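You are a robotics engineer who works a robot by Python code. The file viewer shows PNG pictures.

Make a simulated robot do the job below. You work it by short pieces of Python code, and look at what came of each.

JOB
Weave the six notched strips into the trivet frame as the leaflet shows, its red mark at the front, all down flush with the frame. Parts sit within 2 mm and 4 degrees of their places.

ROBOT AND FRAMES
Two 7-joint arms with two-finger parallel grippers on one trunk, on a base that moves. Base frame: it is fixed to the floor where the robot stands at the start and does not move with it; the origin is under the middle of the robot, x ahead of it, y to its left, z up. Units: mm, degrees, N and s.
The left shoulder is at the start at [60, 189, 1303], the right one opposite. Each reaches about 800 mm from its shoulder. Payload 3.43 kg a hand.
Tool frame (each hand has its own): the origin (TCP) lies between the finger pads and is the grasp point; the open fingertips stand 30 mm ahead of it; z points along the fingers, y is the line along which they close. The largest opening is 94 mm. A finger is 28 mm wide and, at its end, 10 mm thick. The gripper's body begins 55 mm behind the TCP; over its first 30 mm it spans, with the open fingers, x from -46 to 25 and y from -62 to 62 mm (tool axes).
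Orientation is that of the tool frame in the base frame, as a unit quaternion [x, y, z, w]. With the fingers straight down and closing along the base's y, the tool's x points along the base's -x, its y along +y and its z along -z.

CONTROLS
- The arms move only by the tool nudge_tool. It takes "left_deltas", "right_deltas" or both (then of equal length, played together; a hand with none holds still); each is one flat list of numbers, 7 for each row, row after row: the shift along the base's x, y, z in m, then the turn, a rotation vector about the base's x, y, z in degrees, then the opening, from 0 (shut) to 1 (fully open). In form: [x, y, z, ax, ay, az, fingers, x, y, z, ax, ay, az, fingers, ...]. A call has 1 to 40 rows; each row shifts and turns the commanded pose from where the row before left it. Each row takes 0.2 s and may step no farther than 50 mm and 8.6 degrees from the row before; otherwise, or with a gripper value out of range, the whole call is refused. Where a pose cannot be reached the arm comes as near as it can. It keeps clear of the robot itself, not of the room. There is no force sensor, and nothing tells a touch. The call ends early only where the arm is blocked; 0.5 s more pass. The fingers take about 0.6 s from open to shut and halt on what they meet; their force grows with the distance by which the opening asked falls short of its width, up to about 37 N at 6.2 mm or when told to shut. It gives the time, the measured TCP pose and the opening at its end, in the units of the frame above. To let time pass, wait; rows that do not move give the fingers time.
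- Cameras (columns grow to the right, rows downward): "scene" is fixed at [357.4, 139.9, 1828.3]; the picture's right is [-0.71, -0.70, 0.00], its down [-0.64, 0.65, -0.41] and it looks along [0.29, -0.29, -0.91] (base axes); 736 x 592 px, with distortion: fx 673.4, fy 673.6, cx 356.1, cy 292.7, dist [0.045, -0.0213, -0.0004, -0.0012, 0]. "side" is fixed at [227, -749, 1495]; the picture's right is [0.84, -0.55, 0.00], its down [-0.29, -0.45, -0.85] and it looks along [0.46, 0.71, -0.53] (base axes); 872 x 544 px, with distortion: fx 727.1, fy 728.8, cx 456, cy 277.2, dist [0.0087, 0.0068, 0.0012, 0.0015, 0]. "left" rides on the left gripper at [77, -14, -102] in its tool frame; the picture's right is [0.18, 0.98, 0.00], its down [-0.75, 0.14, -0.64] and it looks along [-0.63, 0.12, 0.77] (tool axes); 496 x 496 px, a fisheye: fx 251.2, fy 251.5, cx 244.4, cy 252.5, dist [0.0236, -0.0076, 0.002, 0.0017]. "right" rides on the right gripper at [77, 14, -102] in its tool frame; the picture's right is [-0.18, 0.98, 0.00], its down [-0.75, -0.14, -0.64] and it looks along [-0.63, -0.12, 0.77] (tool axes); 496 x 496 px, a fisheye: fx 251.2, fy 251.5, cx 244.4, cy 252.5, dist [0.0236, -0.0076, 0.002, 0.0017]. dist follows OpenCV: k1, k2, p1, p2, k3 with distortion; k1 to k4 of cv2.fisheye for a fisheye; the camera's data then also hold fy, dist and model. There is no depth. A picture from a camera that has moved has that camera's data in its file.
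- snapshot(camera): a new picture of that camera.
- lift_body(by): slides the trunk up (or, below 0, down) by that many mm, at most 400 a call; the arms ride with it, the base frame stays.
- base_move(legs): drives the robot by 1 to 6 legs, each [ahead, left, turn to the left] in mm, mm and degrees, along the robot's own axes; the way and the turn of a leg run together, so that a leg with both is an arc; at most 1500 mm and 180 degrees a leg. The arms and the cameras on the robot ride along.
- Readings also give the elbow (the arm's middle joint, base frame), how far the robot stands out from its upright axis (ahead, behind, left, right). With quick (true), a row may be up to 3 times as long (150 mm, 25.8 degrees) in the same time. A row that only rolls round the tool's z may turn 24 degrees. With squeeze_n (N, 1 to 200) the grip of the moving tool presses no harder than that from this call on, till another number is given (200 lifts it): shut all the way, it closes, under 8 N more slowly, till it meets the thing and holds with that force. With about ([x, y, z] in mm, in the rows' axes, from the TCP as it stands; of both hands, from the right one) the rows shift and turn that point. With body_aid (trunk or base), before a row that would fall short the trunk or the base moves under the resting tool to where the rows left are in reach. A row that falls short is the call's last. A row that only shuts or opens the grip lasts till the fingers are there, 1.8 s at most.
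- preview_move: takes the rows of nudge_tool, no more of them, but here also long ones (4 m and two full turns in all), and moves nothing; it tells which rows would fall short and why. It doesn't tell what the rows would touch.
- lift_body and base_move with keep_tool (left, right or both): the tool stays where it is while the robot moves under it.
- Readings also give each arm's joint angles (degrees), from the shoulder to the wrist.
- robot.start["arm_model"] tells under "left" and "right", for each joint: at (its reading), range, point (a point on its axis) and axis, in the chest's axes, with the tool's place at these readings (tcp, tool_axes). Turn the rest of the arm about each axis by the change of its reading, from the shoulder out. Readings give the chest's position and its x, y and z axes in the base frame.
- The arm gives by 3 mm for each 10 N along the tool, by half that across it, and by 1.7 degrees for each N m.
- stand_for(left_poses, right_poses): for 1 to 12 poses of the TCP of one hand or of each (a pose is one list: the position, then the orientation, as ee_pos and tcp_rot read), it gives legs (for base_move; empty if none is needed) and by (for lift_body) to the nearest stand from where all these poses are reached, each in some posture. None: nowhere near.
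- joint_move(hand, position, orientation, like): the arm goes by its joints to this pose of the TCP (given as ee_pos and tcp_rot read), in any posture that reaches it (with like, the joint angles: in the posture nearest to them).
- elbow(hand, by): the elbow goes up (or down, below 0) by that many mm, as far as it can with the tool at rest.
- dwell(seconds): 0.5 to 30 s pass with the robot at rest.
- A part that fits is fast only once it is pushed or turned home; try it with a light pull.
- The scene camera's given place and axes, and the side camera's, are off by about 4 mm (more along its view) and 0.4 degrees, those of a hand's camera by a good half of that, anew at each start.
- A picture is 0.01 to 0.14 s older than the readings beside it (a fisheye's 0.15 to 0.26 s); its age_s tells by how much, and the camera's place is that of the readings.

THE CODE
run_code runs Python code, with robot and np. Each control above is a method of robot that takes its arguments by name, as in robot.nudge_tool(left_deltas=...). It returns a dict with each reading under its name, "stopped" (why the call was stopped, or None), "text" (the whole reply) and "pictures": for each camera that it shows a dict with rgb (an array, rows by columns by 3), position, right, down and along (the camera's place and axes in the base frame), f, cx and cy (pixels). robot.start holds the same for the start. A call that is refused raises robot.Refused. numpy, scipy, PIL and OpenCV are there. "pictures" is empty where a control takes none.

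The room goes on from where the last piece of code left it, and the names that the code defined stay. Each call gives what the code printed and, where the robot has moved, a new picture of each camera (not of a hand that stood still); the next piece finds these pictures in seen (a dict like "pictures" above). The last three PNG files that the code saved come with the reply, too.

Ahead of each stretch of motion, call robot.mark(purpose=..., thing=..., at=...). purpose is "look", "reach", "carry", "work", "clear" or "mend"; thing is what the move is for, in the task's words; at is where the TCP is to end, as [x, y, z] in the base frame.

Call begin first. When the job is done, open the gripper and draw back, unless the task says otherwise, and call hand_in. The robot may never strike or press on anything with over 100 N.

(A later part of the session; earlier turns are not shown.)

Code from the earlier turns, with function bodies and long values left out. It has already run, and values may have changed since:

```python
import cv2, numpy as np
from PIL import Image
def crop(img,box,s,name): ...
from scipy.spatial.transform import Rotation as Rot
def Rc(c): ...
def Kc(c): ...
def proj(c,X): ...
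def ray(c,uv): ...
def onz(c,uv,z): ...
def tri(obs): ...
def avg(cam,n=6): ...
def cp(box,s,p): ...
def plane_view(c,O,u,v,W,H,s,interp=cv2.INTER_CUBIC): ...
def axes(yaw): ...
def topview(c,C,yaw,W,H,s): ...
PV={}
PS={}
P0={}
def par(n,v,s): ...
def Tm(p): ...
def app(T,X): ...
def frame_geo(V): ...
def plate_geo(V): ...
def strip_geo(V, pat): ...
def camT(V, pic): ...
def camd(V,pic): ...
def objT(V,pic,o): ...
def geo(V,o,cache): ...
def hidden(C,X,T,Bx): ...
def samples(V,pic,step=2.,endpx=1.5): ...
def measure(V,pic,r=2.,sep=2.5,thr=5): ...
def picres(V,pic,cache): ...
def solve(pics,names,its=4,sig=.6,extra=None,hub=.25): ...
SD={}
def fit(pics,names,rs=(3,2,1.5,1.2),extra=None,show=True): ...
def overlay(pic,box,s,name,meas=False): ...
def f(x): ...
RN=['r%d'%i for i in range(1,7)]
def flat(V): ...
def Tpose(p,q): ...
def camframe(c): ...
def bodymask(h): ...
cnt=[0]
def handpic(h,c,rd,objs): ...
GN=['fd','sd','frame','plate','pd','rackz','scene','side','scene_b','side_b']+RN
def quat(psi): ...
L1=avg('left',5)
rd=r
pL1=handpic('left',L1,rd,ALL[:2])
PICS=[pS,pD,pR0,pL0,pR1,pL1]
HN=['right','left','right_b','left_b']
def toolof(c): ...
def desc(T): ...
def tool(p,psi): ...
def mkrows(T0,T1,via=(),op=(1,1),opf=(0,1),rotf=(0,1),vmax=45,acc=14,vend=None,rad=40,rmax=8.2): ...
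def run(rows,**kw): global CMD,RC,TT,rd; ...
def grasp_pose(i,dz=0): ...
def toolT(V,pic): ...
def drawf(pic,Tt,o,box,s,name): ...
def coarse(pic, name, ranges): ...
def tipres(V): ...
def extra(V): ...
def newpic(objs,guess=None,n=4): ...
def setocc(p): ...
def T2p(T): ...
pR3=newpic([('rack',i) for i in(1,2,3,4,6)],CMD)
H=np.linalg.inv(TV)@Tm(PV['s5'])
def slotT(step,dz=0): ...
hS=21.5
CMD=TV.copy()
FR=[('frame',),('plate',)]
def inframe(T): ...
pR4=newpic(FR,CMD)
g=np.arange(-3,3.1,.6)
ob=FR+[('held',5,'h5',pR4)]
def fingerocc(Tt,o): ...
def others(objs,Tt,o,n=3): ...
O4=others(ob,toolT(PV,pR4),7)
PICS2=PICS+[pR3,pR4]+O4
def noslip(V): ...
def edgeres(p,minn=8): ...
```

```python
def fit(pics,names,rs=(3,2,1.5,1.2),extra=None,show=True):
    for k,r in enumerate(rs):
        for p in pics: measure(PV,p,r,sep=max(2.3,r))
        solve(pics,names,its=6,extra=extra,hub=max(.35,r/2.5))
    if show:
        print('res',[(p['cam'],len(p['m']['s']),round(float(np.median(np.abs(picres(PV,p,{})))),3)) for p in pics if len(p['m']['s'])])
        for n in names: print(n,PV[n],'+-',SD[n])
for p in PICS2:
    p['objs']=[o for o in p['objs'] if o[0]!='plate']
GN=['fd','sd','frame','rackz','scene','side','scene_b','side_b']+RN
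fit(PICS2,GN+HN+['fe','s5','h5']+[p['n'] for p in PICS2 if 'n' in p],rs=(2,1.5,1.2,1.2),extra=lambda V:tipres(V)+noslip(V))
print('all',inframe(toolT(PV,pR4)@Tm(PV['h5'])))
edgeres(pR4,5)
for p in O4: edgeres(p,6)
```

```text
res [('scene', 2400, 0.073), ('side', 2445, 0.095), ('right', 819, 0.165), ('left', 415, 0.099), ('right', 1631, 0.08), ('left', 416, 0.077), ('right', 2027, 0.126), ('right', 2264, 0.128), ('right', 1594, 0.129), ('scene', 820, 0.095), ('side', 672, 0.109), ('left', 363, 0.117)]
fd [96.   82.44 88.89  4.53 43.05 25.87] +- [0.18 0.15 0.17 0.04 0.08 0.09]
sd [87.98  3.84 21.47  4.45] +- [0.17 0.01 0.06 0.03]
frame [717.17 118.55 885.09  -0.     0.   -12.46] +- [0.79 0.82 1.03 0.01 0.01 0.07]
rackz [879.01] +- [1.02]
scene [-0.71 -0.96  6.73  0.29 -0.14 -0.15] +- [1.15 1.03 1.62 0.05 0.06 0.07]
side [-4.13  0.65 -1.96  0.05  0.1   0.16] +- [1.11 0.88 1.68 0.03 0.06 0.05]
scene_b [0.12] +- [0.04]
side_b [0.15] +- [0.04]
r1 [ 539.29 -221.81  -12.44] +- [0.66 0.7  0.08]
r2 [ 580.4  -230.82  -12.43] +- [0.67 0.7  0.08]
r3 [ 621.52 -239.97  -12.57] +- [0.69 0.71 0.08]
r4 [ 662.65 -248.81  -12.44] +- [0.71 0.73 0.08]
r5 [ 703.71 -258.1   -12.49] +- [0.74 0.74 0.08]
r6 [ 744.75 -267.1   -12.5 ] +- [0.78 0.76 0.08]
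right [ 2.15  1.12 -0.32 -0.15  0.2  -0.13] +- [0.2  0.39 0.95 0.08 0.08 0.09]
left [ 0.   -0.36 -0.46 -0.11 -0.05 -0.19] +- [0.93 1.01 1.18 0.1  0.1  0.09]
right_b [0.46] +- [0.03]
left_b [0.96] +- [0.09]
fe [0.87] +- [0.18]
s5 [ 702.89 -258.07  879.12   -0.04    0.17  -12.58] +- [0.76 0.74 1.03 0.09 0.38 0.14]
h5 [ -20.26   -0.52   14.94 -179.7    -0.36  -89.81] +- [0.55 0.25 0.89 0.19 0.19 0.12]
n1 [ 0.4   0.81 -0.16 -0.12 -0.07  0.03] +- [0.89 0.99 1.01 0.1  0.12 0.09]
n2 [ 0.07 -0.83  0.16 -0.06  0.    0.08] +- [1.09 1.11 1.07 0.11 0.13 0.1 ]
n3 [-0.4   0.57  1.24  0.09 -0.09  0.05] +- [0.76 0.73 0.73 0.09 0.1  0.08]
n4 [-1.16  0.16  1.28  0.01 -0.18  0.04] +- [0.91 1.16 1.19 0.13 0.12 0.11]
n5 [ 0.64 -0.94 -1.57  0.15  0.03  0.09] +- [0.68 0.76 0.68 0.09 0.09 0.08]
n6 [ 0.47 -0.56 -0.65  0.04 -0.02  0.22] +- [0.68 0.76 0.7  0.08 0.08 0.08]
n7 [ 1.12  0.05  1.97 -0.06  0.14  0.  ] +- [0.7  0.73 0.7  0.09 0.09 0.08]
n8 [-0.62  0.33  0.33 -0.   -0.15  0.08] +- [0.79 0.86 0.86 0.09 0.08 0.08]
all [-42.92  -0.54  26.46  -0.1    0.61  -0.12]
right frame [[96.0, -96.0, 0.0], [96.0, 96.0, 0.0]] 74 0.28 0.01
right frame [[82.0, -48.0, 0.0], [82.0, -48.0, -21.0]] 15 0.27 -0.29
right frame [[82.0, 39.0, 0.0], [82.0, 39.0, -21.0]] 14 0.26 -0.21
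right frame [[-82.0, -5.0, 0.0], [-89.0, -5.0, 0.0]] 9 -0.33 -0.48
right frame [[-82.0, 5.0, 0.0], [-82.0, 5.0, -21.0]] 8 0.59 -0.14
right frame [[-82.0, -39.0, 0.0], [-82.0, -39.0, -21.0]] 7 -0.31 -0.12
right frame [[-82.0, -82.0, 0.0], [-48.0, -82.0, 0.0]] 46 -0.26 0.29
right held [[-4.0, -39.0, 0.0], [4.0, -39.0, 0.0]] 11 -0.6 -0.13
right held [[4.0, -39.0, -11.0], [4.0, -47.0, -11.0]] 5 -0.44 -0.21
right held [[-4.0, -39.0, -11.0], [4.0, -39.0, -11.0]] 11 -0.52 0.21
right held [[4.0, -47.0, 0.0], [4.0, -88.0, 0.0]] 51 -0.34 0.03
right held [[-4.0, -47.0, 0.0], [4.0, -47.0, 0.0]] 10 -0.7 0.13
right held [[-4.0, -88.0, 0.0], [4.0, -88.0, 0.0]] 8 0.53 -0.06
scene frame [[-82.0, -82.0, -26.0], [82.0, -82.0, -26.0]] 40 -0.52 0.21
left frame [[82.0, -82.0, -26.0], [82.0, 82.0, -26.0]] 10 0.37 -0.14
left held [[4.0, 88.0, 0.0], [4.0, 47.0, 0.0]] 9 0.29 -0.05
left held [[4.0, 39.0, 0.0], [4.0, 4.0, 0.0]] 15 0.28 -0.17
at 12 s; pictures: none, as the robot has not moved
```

```python
def descend(step,Tt,Hh,dz,first=None,vmax=6,op=0,**kw):
    B=slotT(step,dz)@np.linalg.inv(Hh)
    d=B[:3,3]-Tt[:3,3];rv=Rot.from_matrix(B[:3,:3]@Tt[:3,:3].T).as_rotvec(degrees=True)
    rows=[]
    z=d[2]
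    if first is not None:
        rows.append([d[0]/1e3,d[1]/1e3,-first/1e3,*rv,op]);z+=first;d=np.zeros(3);rv=np.zeros(3)
    n=max(int(np.ceil(abs(z)/vmax)),1)
    for i in range(n): rows.append([d[0]/n/1e3,d[1]/n/1e3,z/n/1e3,*(rv/n),op])
    return np.array(rows)
TV=toolT(PV,pR4);H=Tm(PV['h5'])
rows=descend(2,TV,H,hS-5,first=1.5,vmax=3);print((rows*[1e3,1e3,1e3,1,1,1,1]).round(2))
CMD=TV.copy();run(rows)
def look(i,placed=(),full=False,show=False,guess=None):
    global TV,H,PH,PO
    base=[('frame',)]+[('set',k,'p%d'%k) for k in placed]
    g0=CMD if guess is None else guess
    PH=newpic(base,g0);hn='h%d'%i
    g=np.arange(-2.4,2.5,.6);coarse(PH,PH['n'],[g,g,np.arange(-3,3.1,1.)]);setocc(PH)
    PH['objs']=base+[('held',i,hn,PH)]
    fit([PH],[PH['n']],rs=(3,2),show=False);setocc(PH)
    P0[hn]=PV[hn].copy();PS[hn]=np.array([.4,.3,.5,.4,.4,.3])
    PO=others(PH['objs'],toolT(PV,PH),7)
    fit([PH]+PO,[PH['n'],hn,PO[2]['n']],rs=(2,1.5,1.2),show=show)
    TV=toolT(PV,PH);H=Tm(PV[hn]);print('tool',desc(TV),'in hand',PV[hn],'\nstrip in frame',inframe(TV@H),'res',[round(float(np.median(np.abs(picres(PV,p,{})))),2) for p in [PH]+PO])
look(5)
overlay(PH,(130,60,330,230),5,'a.png');overlay(PO[0],(90,340,300,500),5,'b.png');overlay(PO[1],(330,220,510,335),6,'c.png')
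```

```text
[[-0.12  0.56 -1.5  -0.04 -0.61  0.12  0.  ]
 [ 0.    0.   -2.83  0.    0.    0.    0.  ]
 [ 0.    0.   -2.83  0.    0.    0.    0.  ]
 [ 0.    0.   -2.83  0.    0.    0.    0.  ]]
t 13.3 stopped None rows 4 open 6.9 
 cmd  [670.25 108.25 916.63  -0.35   0.3   77.73] 
 tool [668.41 109.4  916.17  -0.48   0.18  77.57] 
 read [667.5, 110.7, 917.7] [7.1, 54.3, 28.1, 86.7, -2.6, 10.5, -47.2] [177.4, 55.7, 1302.8] [177.4, 55.5, 34.9]
coarse [0.  0.6 1.  0.  0.  0. ]
tool [670.18 108.99 917.7   -0.4    0.19  77.64] in hand [ -19.71   -0.72   15.1  -178.57   -0.53  -89.62] 
strip in frame [-43.03   0.19  17.44   1.24   0.12  -0.27] res [0.13, 0.09, 0.1, 0.09]
at 13 s; pictures: scene, right, side, a.png, b.png, c.png
```

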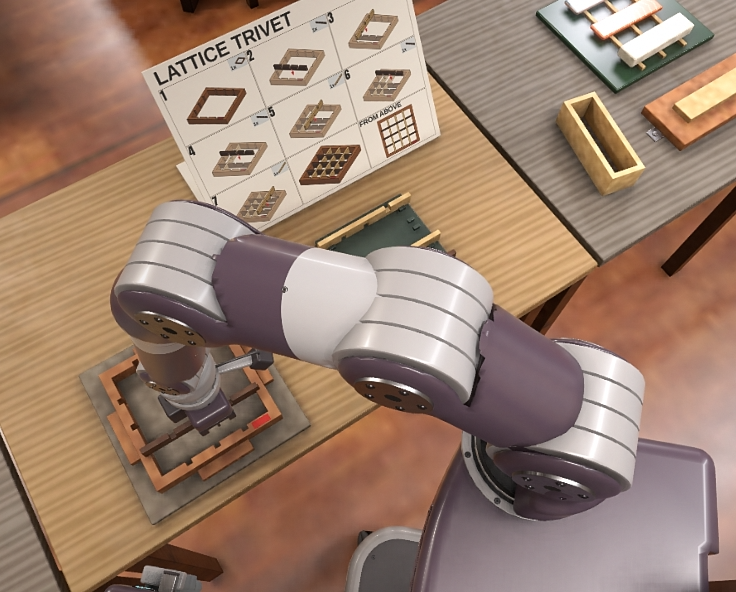

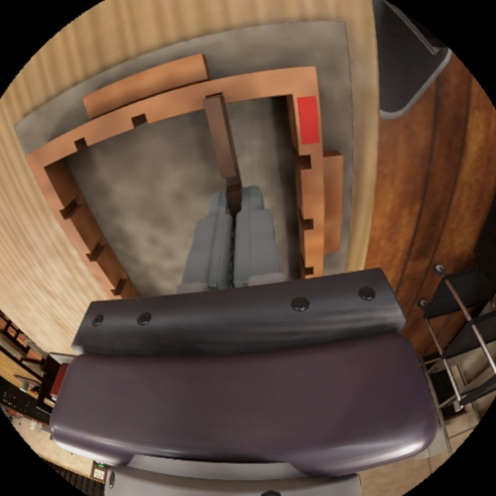

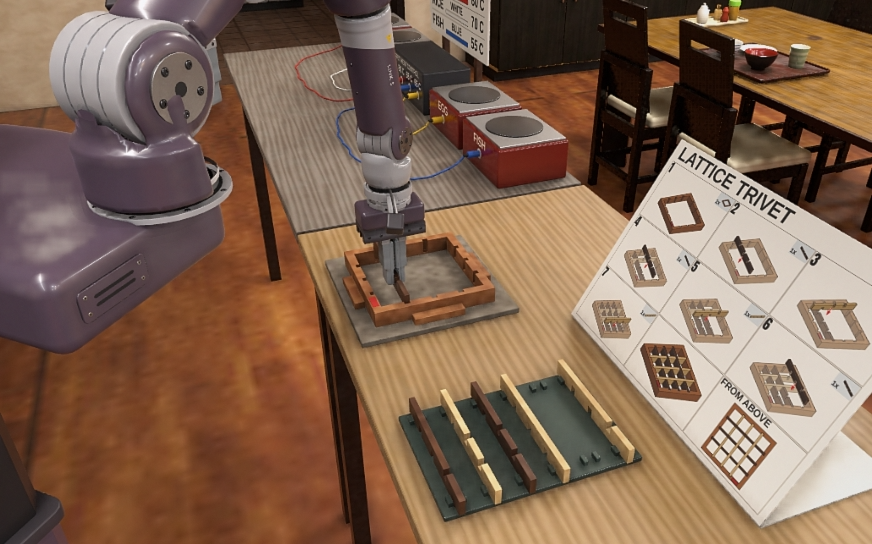

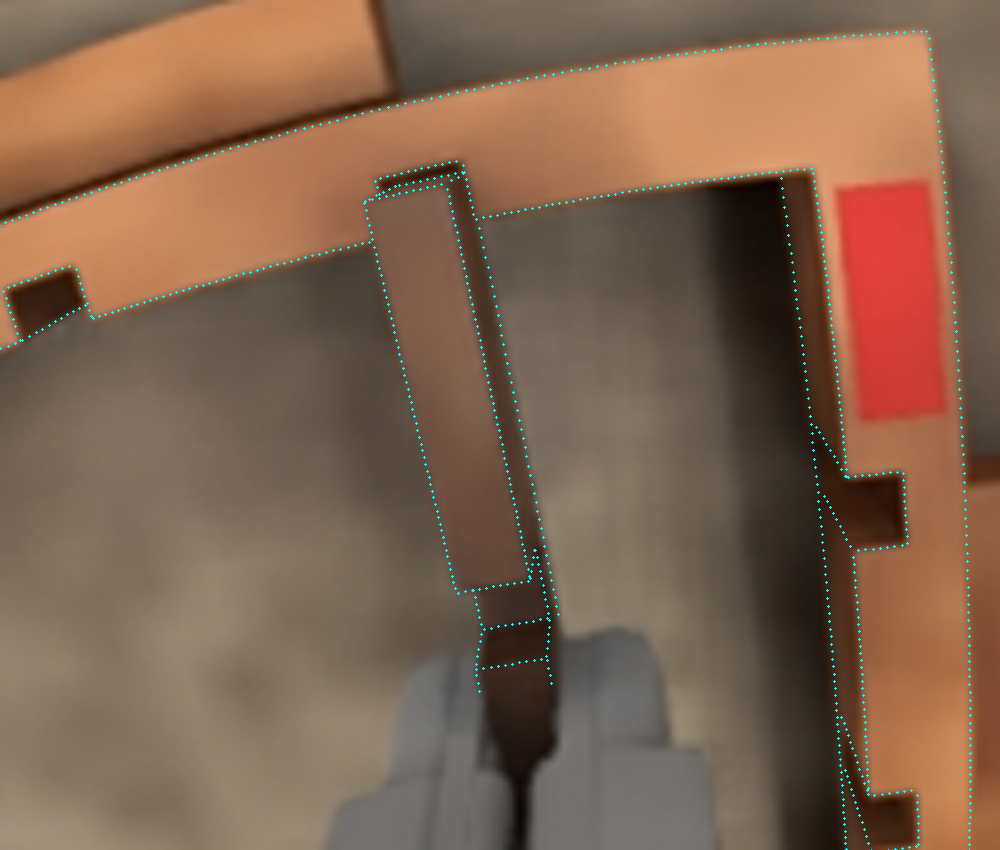

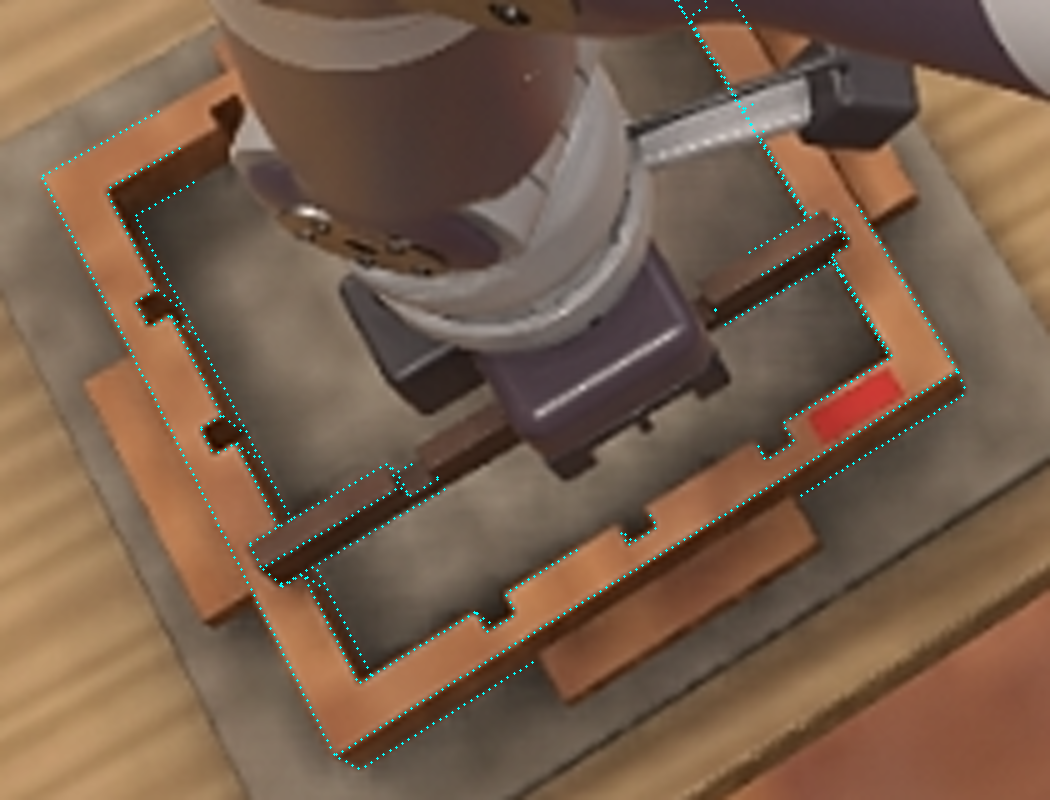

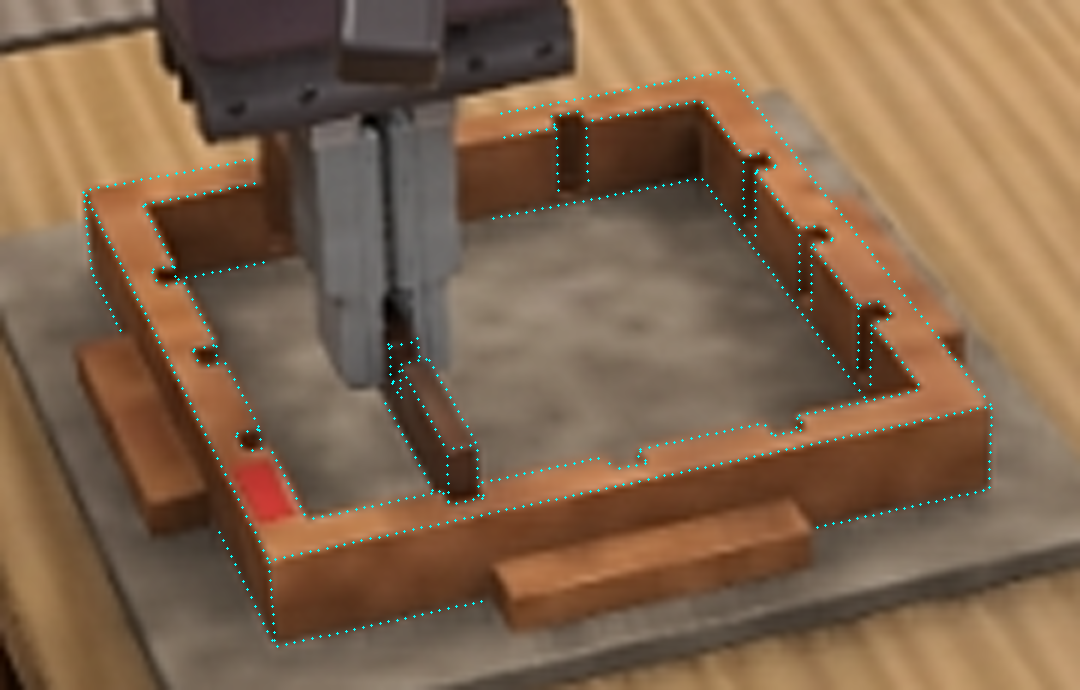

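```python
PS['h5']=np.array([1,.3,1.5,3,.4,.3])
fit([PH]+PO,[PH['n'],'h5',PO[2]['n']],rs=(2,2,1.5,1.2))
TV=toolT(PV,PH);H=Tm(PV['h5'])
def ends(T):
    A=np.linalg.inv(Tm(PV['frame']))@T;L=PV['sd'][0];print('bottom corners (far, near)',app(A,np.array([[0,L,-hS],[0,-L,-hS]])).round(2).tolist(),'pose',T2p(A))
ends(TV@H)
def side_by_side(pa,pb,box,s,name):
    x0,y0,x1,y1=box;Image.fromarray(np.hstack([cv2.resize(p['c']['rgb'][y0:y1,x0:x1],None,fx=s,fy=s,interpolation=cv2.INTER_CUBIC) for p in(pa,pb)])).save(name)
overlay(PO[2],(30,100,170,220),8,'a.png');side_by_side(O4[0],PO[0],(125,425,185,470),11,'b.png');side_by_side(O4[1],PO[1],(360,225,420,310),10,'c.png')
```

```text
res [('right', 1453, 0.125), ('scene', 789, 0.092), ('side', 648, 0.103), ('left', 363, 0.103)]
n9 [ 1.76 -0.28  1.55 -0.04  0.08  0.07] +- [0.12 0.14 0.1  0.06 0.04 0.02]
h5 [ -19.5    -0.58   14.7  -177.95   -0.52  -89.79] +- [0.19 0.13 0.34 0.26 0.16 0.09]
n10 [-1.05  0.38  1.16  0.06 -0.18  0.03] +- [0.58 0.7  0.79 0.07 0.07 0.07]
bottom corners (far, near) [[-43.08, 88.69, -0.86], [-43.4, -87.17, -6.43]] pose [-43.21   0.08  17.85   1.81   0.1   -0.1 ]
at 13 s; pictures: a.png, b.png, c.png
```

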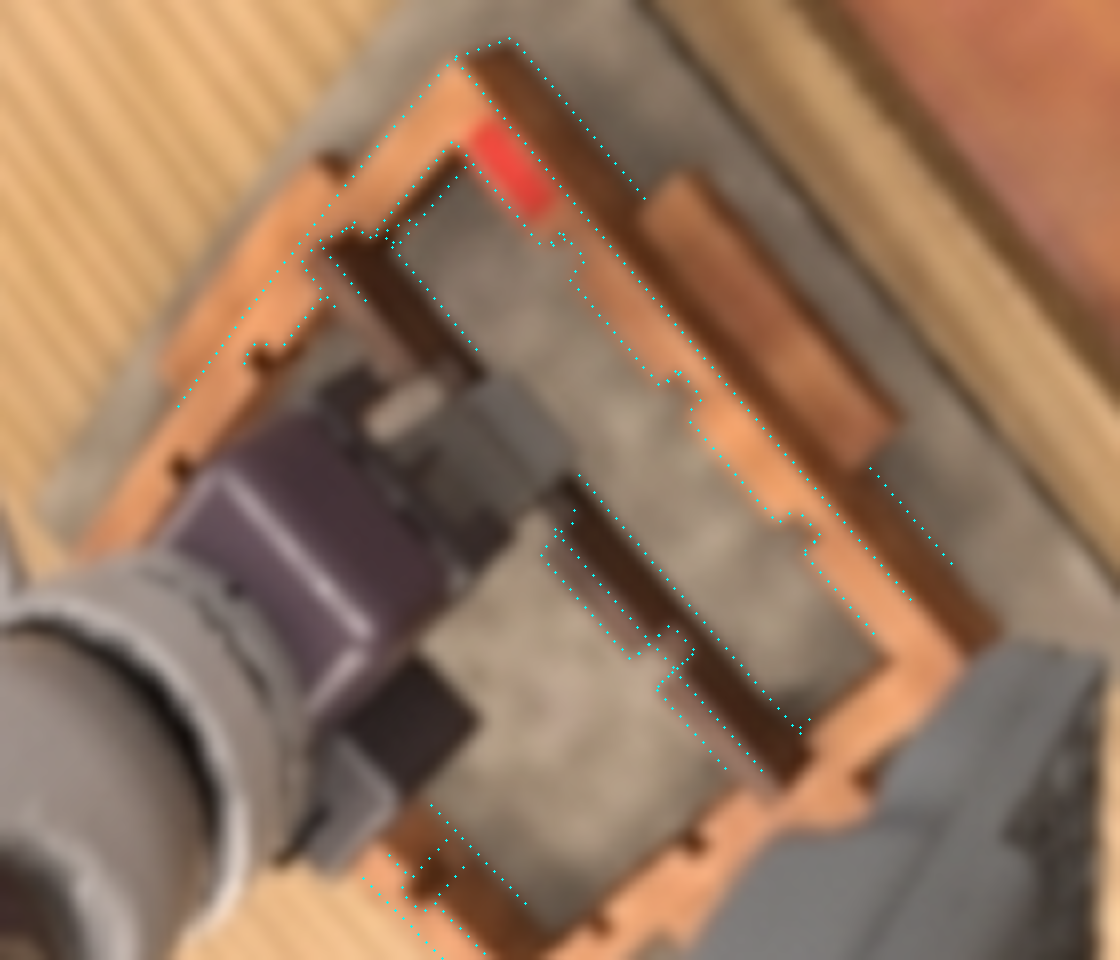

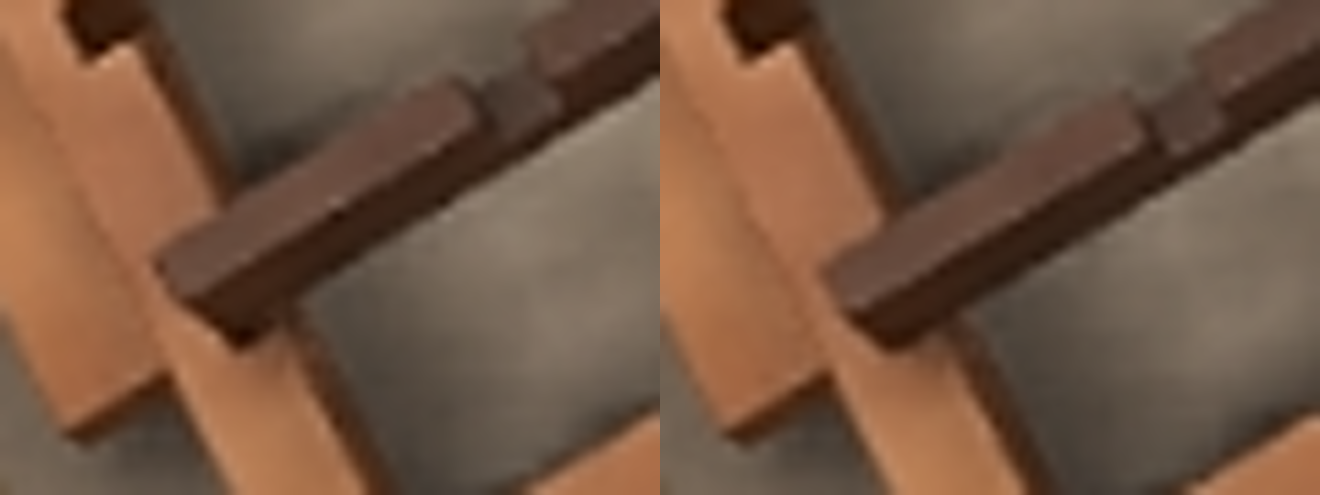

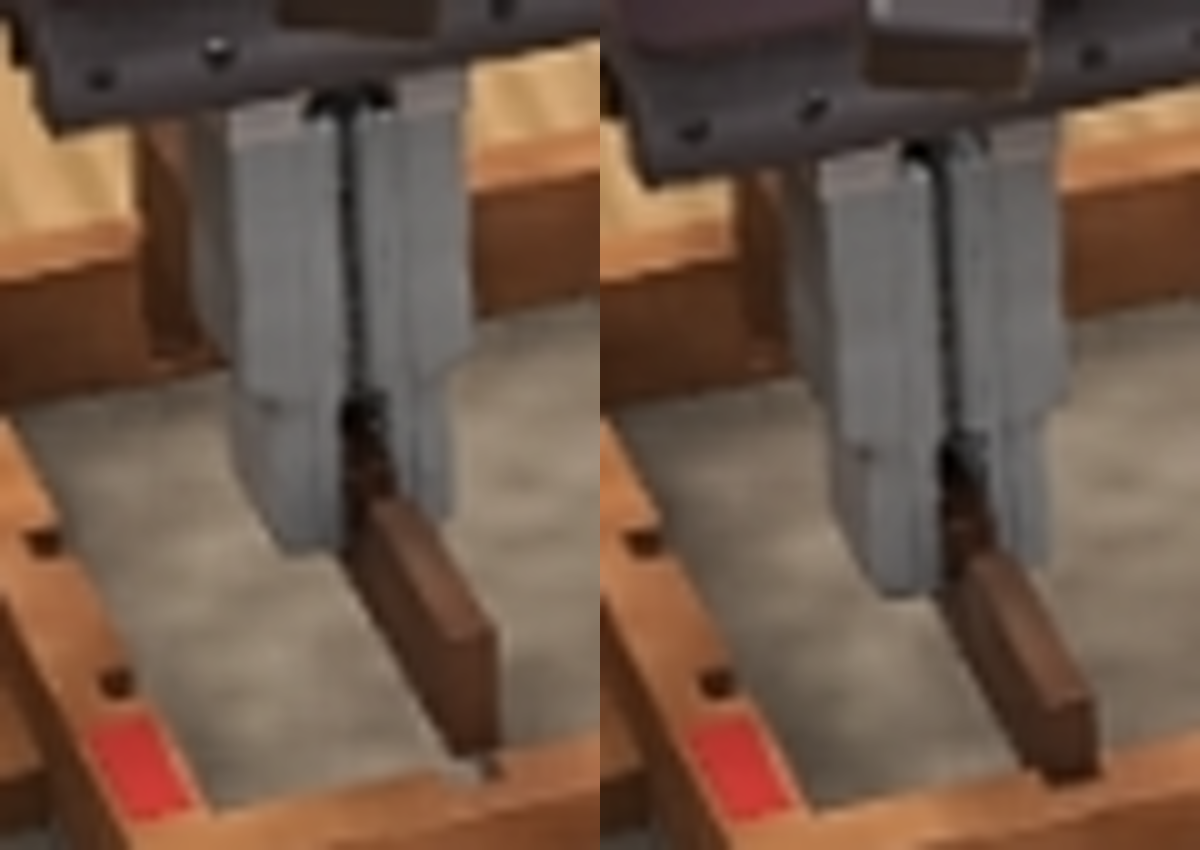

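```python
def rows_to(T0,T1,n,op=0):
    d=(T1[:3,3]-T0[:3,3])/1e3/n;rv=Rot.from_matrix(T1[:3,:3]@T0[:3,:3].T).as_rotvec(degrees=True)/n
    return [[*d,*rv,op] for i in range(n)]
ex,ey=axes(PV['frame'][5])
A=TV.copy();A[:3,3]+=-0.9*ey
B=slotT(2,14)@Tm([0,-.4,0,0,0,0])@np.linalg.inv(H)
rows=np.array(rows_to(TV,A,1)+rows_to(A,B,3));print((rows*[1e3,1e3,1e3,1,1,1,1]).round(2))
CMD=TV.copy();run(rows)
def look(i,placed=(),show=False,guess=None,pitch=2.):
    global TV,H,PH,PO
    base=[('frame',)]+[('set',k,'p%d'%k) for k in placed]
    g0=CMD if guess is None else guess
    PH=newpic(base,g0);hn='h%d'%i
    g=np.arange(-2.4,2.5,.6);coarse(PH,PH['n'],[g,g,np.arange(-3,3.1,1.)]);setocc(PH)
    PH['objs']=base+[('held',i,hn,PH)]
    fit([PH],[PH['n']],rs=(3,2),show=False);setocc(PH)
    P0[hn]=PV[hn].copy();PS[hn]=np.array([.6,.3,.8,pitch,.4,.3])
    PO=others(PH['objs'],toolT(PV,PH),7)
    fit([PH]+PO,[PH['n'],hn,PO[2]['n']],rs=(2.3,2,1.5,1.2),show=show)
    TV=toolT(PV,PH);H=Tm(PV[hn]);print('tool',desc(TV),'in hand',PV[hn],'res',[round(float(np.median(np.abs(picres(PV,p,{})))),2) for p in [PH]+PO]);ends(TV@H)
    LOOKS.append((PH,PO,PV[hn].copy()))
LOOKS=[]
look(5)
overlay(PO[0],(90,340,300,500),5,'b.png');overlay(PO[1],(330,220,510,335),6,'c.png')
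```

```text
[[-0.19 -0.88  0.   -0.   -0.   -0.    0.  ]
 [ 0.12  0.28 -1.08 -0.6   0.1   0.03  0.  ]
 [ 0.12  0.28 -1.08 -0.6   0.1   0.03  0.  ]
 [ 0.12  0.28 -1.08 -0.6   0.1   0.03  0.  ]]
t 14.3 stopped None rows 4 open 6.9 
 cmd  [670.34 109.07 914.48  -0.51   2.05  77.74] 
 tool [668.92 108.4  913.03  -0.61   1.85  77.54] 
 read [668.2, 108.5, 913.4] [6.5, 55.0, 28.3, 85.3, -8.9, 12.0, -40.5] [177.4, 55.8, 1302.8] [177.4, 55.5, 34.9]
coarse [0.6 0.  0.  0.  0.  0. ]
tool [670.27 108.62 914.07  -0.63   1.72  77.64] in hand [ -19.51   -0.36   14.36 -176.92   -0.59  -90.12] res [0.12, 0.14, 0.13, 0.07]
bottom corners (far, near) [[-43.51, 87.71, -5.37], [-42.81, -88.2, -9.54]] pose [-43.17  -0.75  14.04   1.36  -0.03   0.23]
at 14 s; pictures: scene, right, side, b.png, c.png
```

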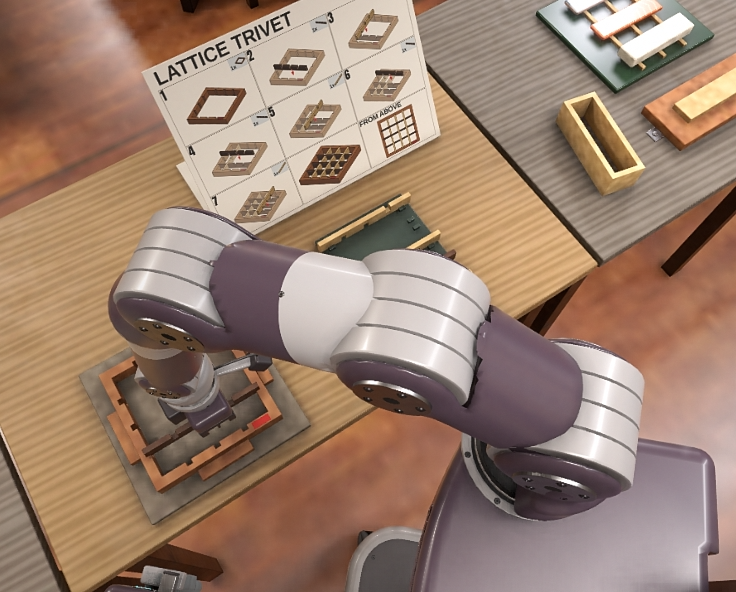

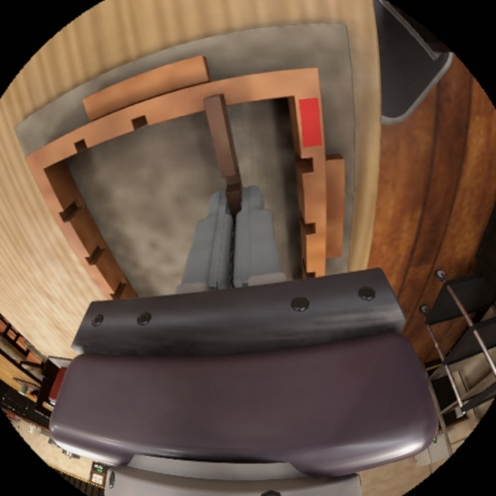

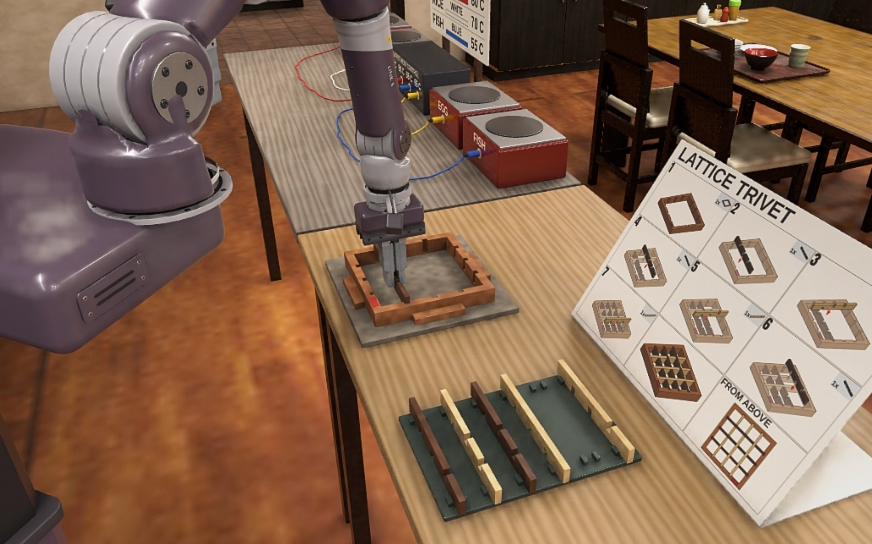

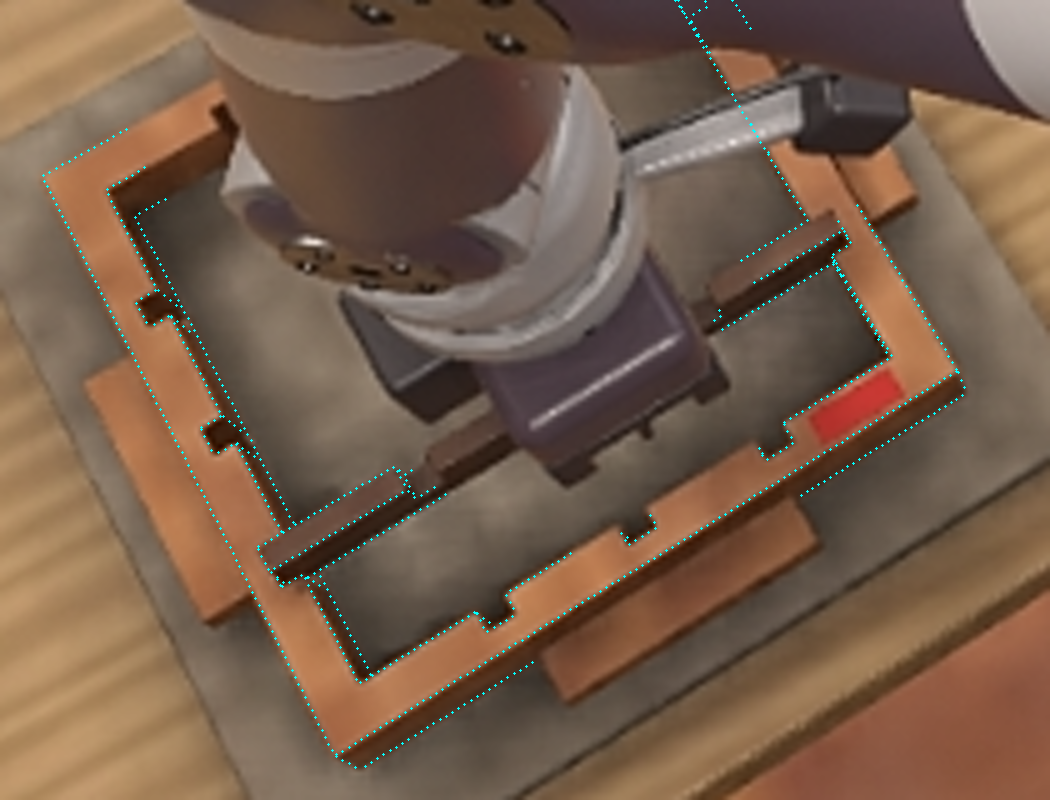

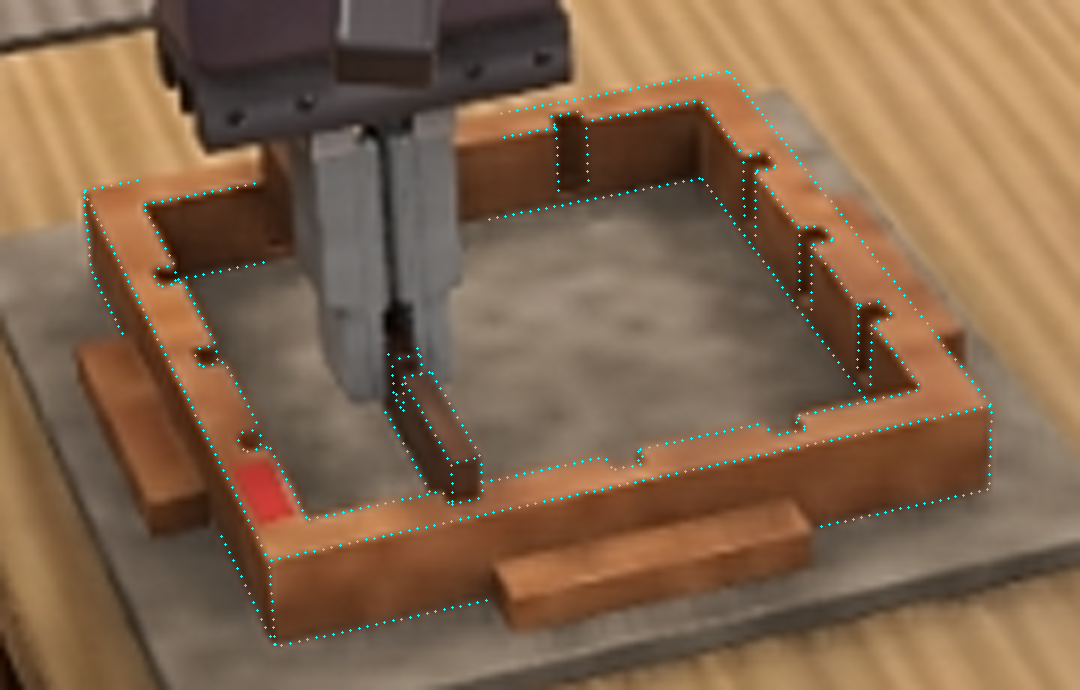

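```python
robot.mark(purpose='work',thing='press the first dark strip home',at=[float(x) for x in TV[:3,3]-[0,0,14]])
B=TV.copy();B[:3,3]+=0.3*ey+[0,0,-16]
rows=np.array(rows_to(TV,B,5));CMD=TV.copy();run(rows)
PS['frame']=np.array([1,1,.01,.01,.01,.4]);P0['frame']=PV['frame'].copy()
def look(i,placed=(),show=False,guess=None,pitch=2.):
    global TV,H,PH,PO
    base=[('frame',)]+[('set',k,'p%d'%k) for k in placed]
    g0=CMD if guess is None else guess
    PH=newpic(base,g0);hn='h%d'%i
    g=np.arange(-2.4,2.5,.6);coarse(PH,PH['n'],[g,g,np.arange(-3,3.1,1.)]);setocc(PH)
    PH['objs']=base+[('held',i,hn,PH)]
    fit([PH],[PH['n']],rs=(3,2),show=False);setocc(PH)
    P0[hn]=PV[hn].copy();PS[hn]=np.array([.6,.3,.8,pitch,.4,.3])
    PO=others(PH['objs'],toolT(PV,PH),7);pn=['p%d'%k for k in placed]
    fit([PH]+PO,[PH['n'],hn,PO[2]['n'],'frame']+pn,rs=(3,2.3,2,1.5,1.2),show=show)
    TV=toolT(PV,PH);H=Tm(PV[hn]);print('tool',desc(TV),'in hand',PV[hn],'res',[round(float(np.median(np.abs(picres(PV,p,{})))),2) for p in [PH]+PO],'\nframe',PV['frame'])
    for n in pn: print(n,PV[n])
    ends(TV@H);LOOKS.append((PH,PO,PV[hn].copy()))
PV['h5'][3]=-178.2
look(5)
overlay(PH,(130,60,330,230),5,'a.png');overlay(PO[0],(90,340,300,500),5,'b.png');overlay(PO[1],(330,220,510,335),6,'c.png')
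```

```text
t 15.7 stopped None rows 5 open 6.9 
 cmd  [670.33 108.91 898.07  -0.63   1.72  77.64] 
 tool [667.36 109.02 901.38  -0.71   2.45  77.61] 
 read [668.1, 109.4, 900.9] [6.0, 57.5, 28.6, 82.8, -11.2, 12.3, -37.7] [176.4, 55.0, 1302.9] [177.4, 55.5, 34.9]
coarse [-0.6 -0.6  2.   0.   0.   0. ]
tool [669.29 109.71 900.19  -0.65   2.32  77.51] in hand [ -19.25   -0.33   13.59 -176.44   -0.55  -90.24] res [0.1, 0.09, 0.11, 0.08] 
frame [716.3  118.61 885.09  -0.     0.   -12.51]
bottom corners (far, near) [[-43.86, 88.24, -18.85], [-43.04, -87.67, -22.64]] pose [-43.49  -0.18   0.75   1.23  -0.1    0.27]
at 16 s; pictures: scene, right, side, a.png, b.png, c.png
```

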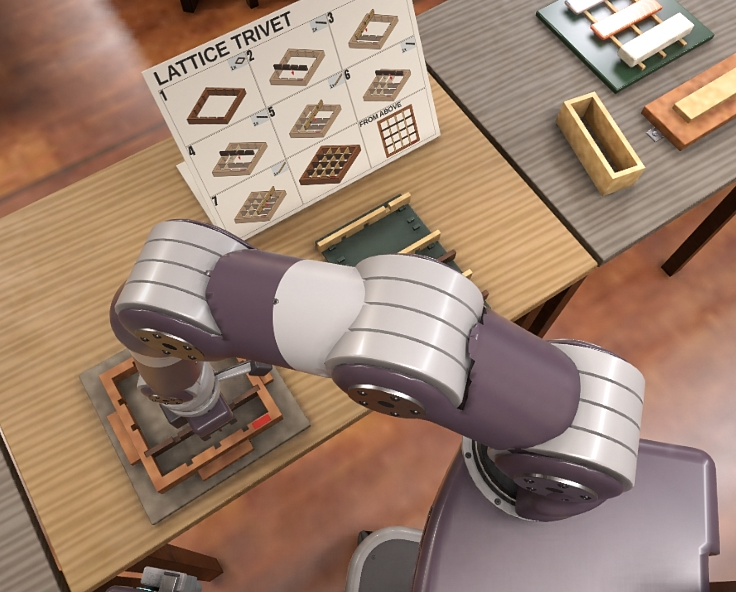

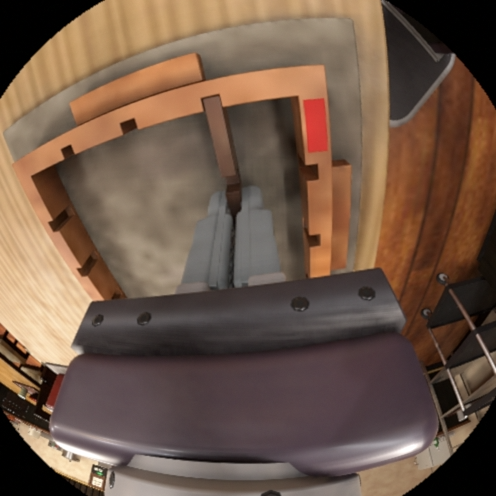

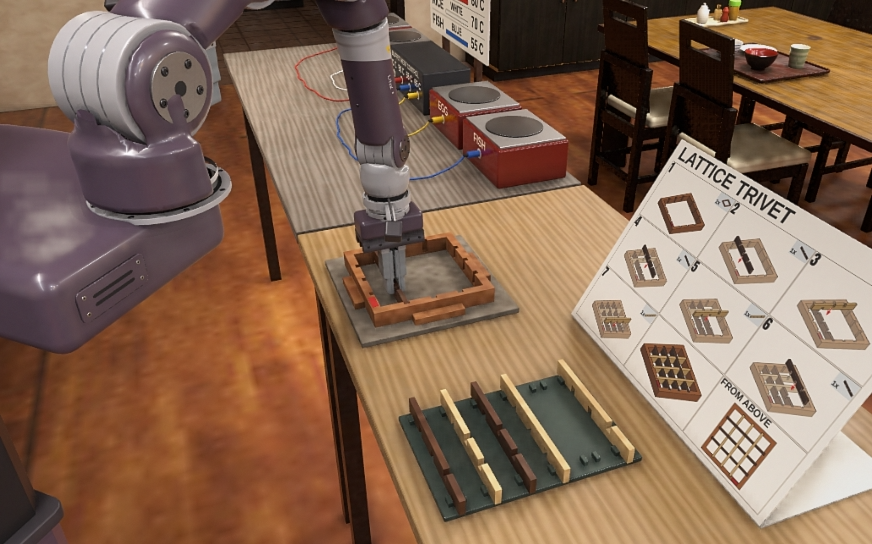

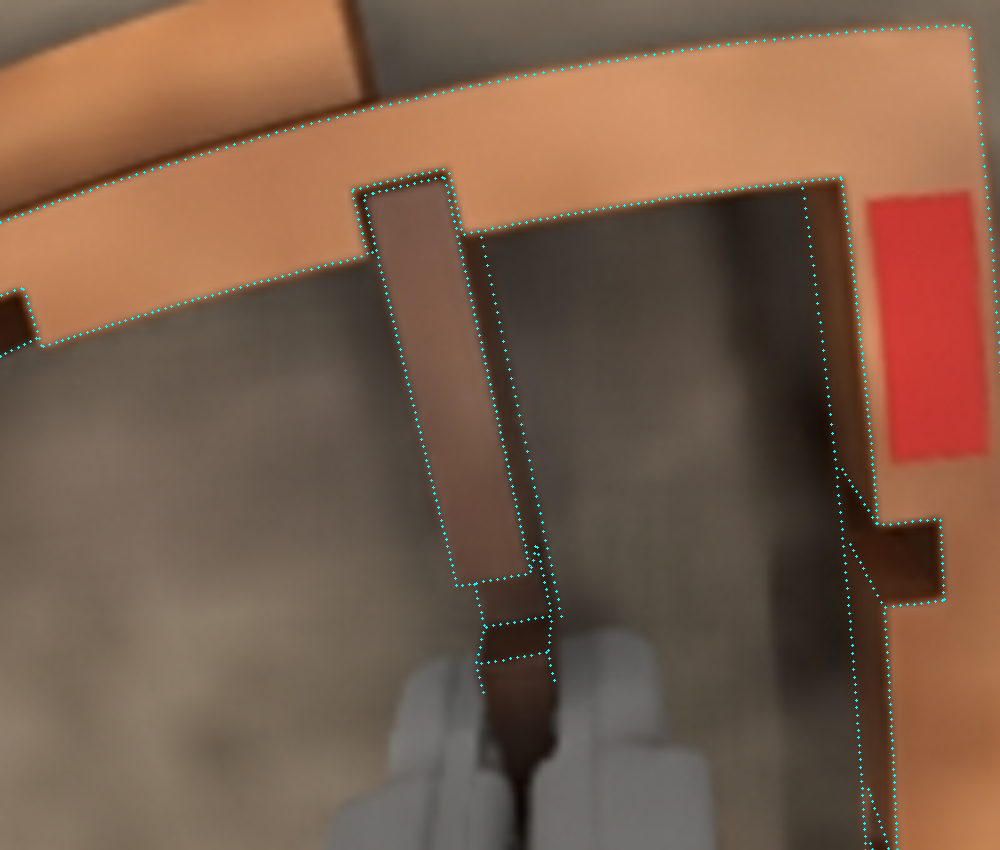

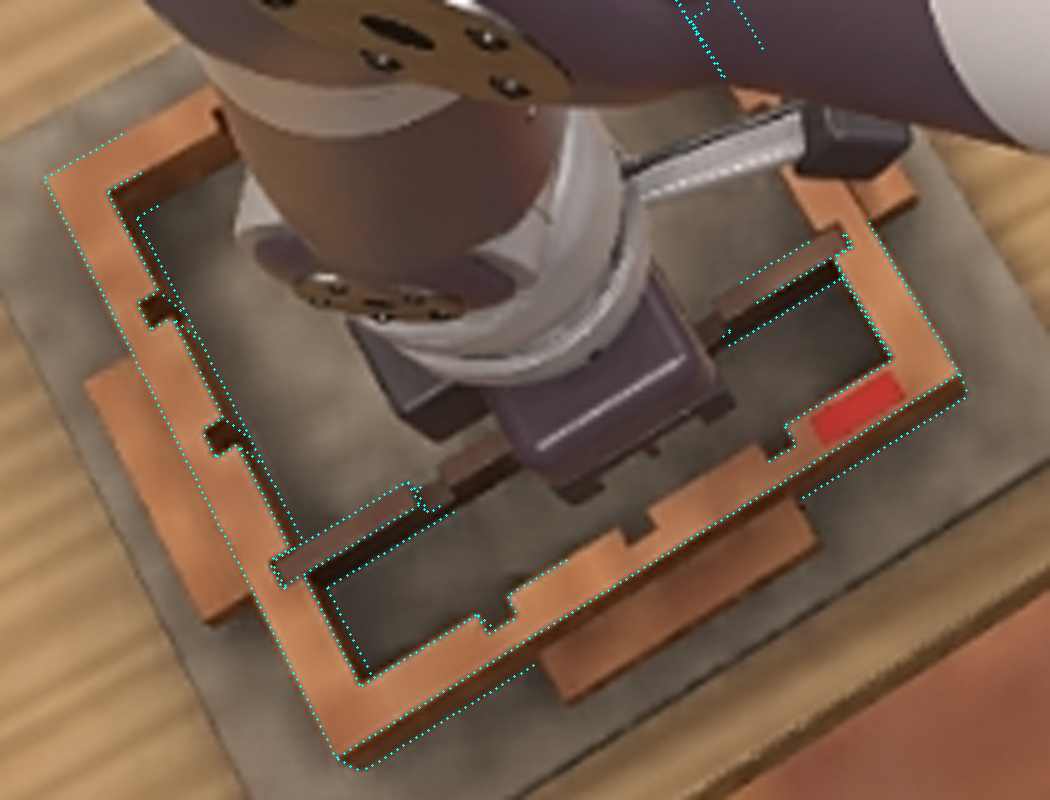

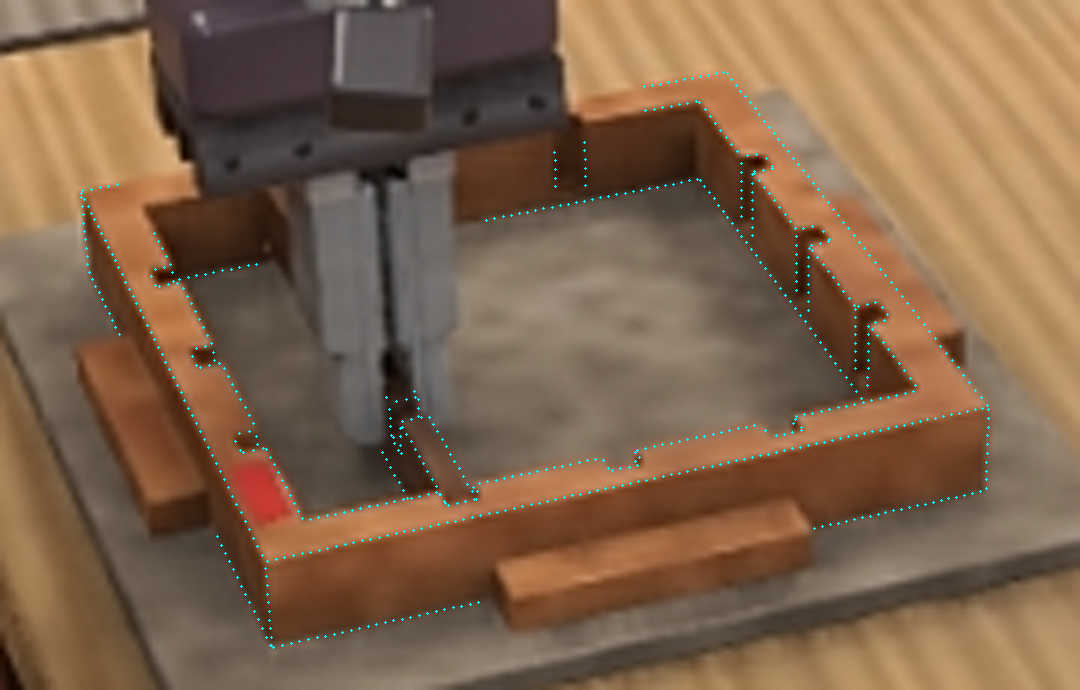

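```python
robot.mark(purpose='clear',thing='first dark strip',at=[float(x) for x in TV[:3,3]+[0,0,40]])
run([[0,0,0,0,0,0,.28]])
def setpar(k,step):
    p=PV['fd'][4];loc={2:[-p,0,0,0,0,0],4:[0,0,0,0,0,0],6:[p,0,0,0,0,0],3:[0,p,0,0,0,90],5:[0,0,0,0,0,90],7:[0,-p,0,0,0,90]}[step]
    par('p%d'%k,loc,[.6,.6,2,1.5,1.5,.4])
def look0(placed,guess=None):
    global TV,PH,PO
    base=[('frame',)]+[('set',k,'p%d'%k) for k in placed]
    PH=newpic(base,CMD if guess is None else guess)
    g=np.arange(-2.4,2.5,.6);coarse(PH,PH['n'],[g,g,np.arange(-3,3.1,1.)]);setocc(PH)
    fit([PH],[PH['n']],rs=(3,2),show=False);setocc(PH)
    PO=others(base,toolT(PV,PH),rd['right_opening']);pn=['p%d'%k for k in placed]
    fit([PH]+PO,[PH['n'],PO[2]['n'],'frame']+pn,rs=(2.3,2,1.5,1.2),show=False)
    TV=toolT(PV,PH);print('tool',desc(TV),'res',[round(float(np.median(np.abs(picres(PV,p,{})))),2) for p in [PH]+PO],'\nframe',PV['frame'])
    for n in pn: print(n,PV[n],'top at ends',app(Tm(PV[n]),np.array([[0,88,0],[0,-88,0.]]))[:,2],SD[n])
setpar(5,2);look0([5])
overlay(PH,(130,60,330,290),5,'a.png');overlay(PO[0],(90,340,300,500),5,'b.png');crop(PO[1]['c']['rgb'],(330,220,510,335),7,'c.png')
```

```text
t 16.2 stopped None rows 1 open 26.9 
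 cmd  [670.33 108.91 898.07  -0.63   1.72  77.64] 
 tool [668.7  108.51 896.93  -0.57   1.91  77.54] 
 read [667.9, 110.2, 898.0] [6.3, 57.8, 28.5, 83.2, -9.2, 11.5, -39.8] [177.6, 56.1, 1302.4] [177.4, 55.5, 34.9]
coarse [-1.2  0.6 -1.   0.   0.   0. ]
tool [669.4  110.47 897.97  -0.52   2.19  77.52] res [0.11, 0.09, 0.11, 0.1] 
frame [716.31 118.59 885.09   0.     0.   -12.52]
p5 [-43.07   0.02   0.09   0.52   0.61   0.13] top at ends [ 0.9  -0.71] [0.08 0.18 0.25 0.27 0.25 0.07]
at 16 s; pictures: scene, right, side, a.png, b.png, c.png
```

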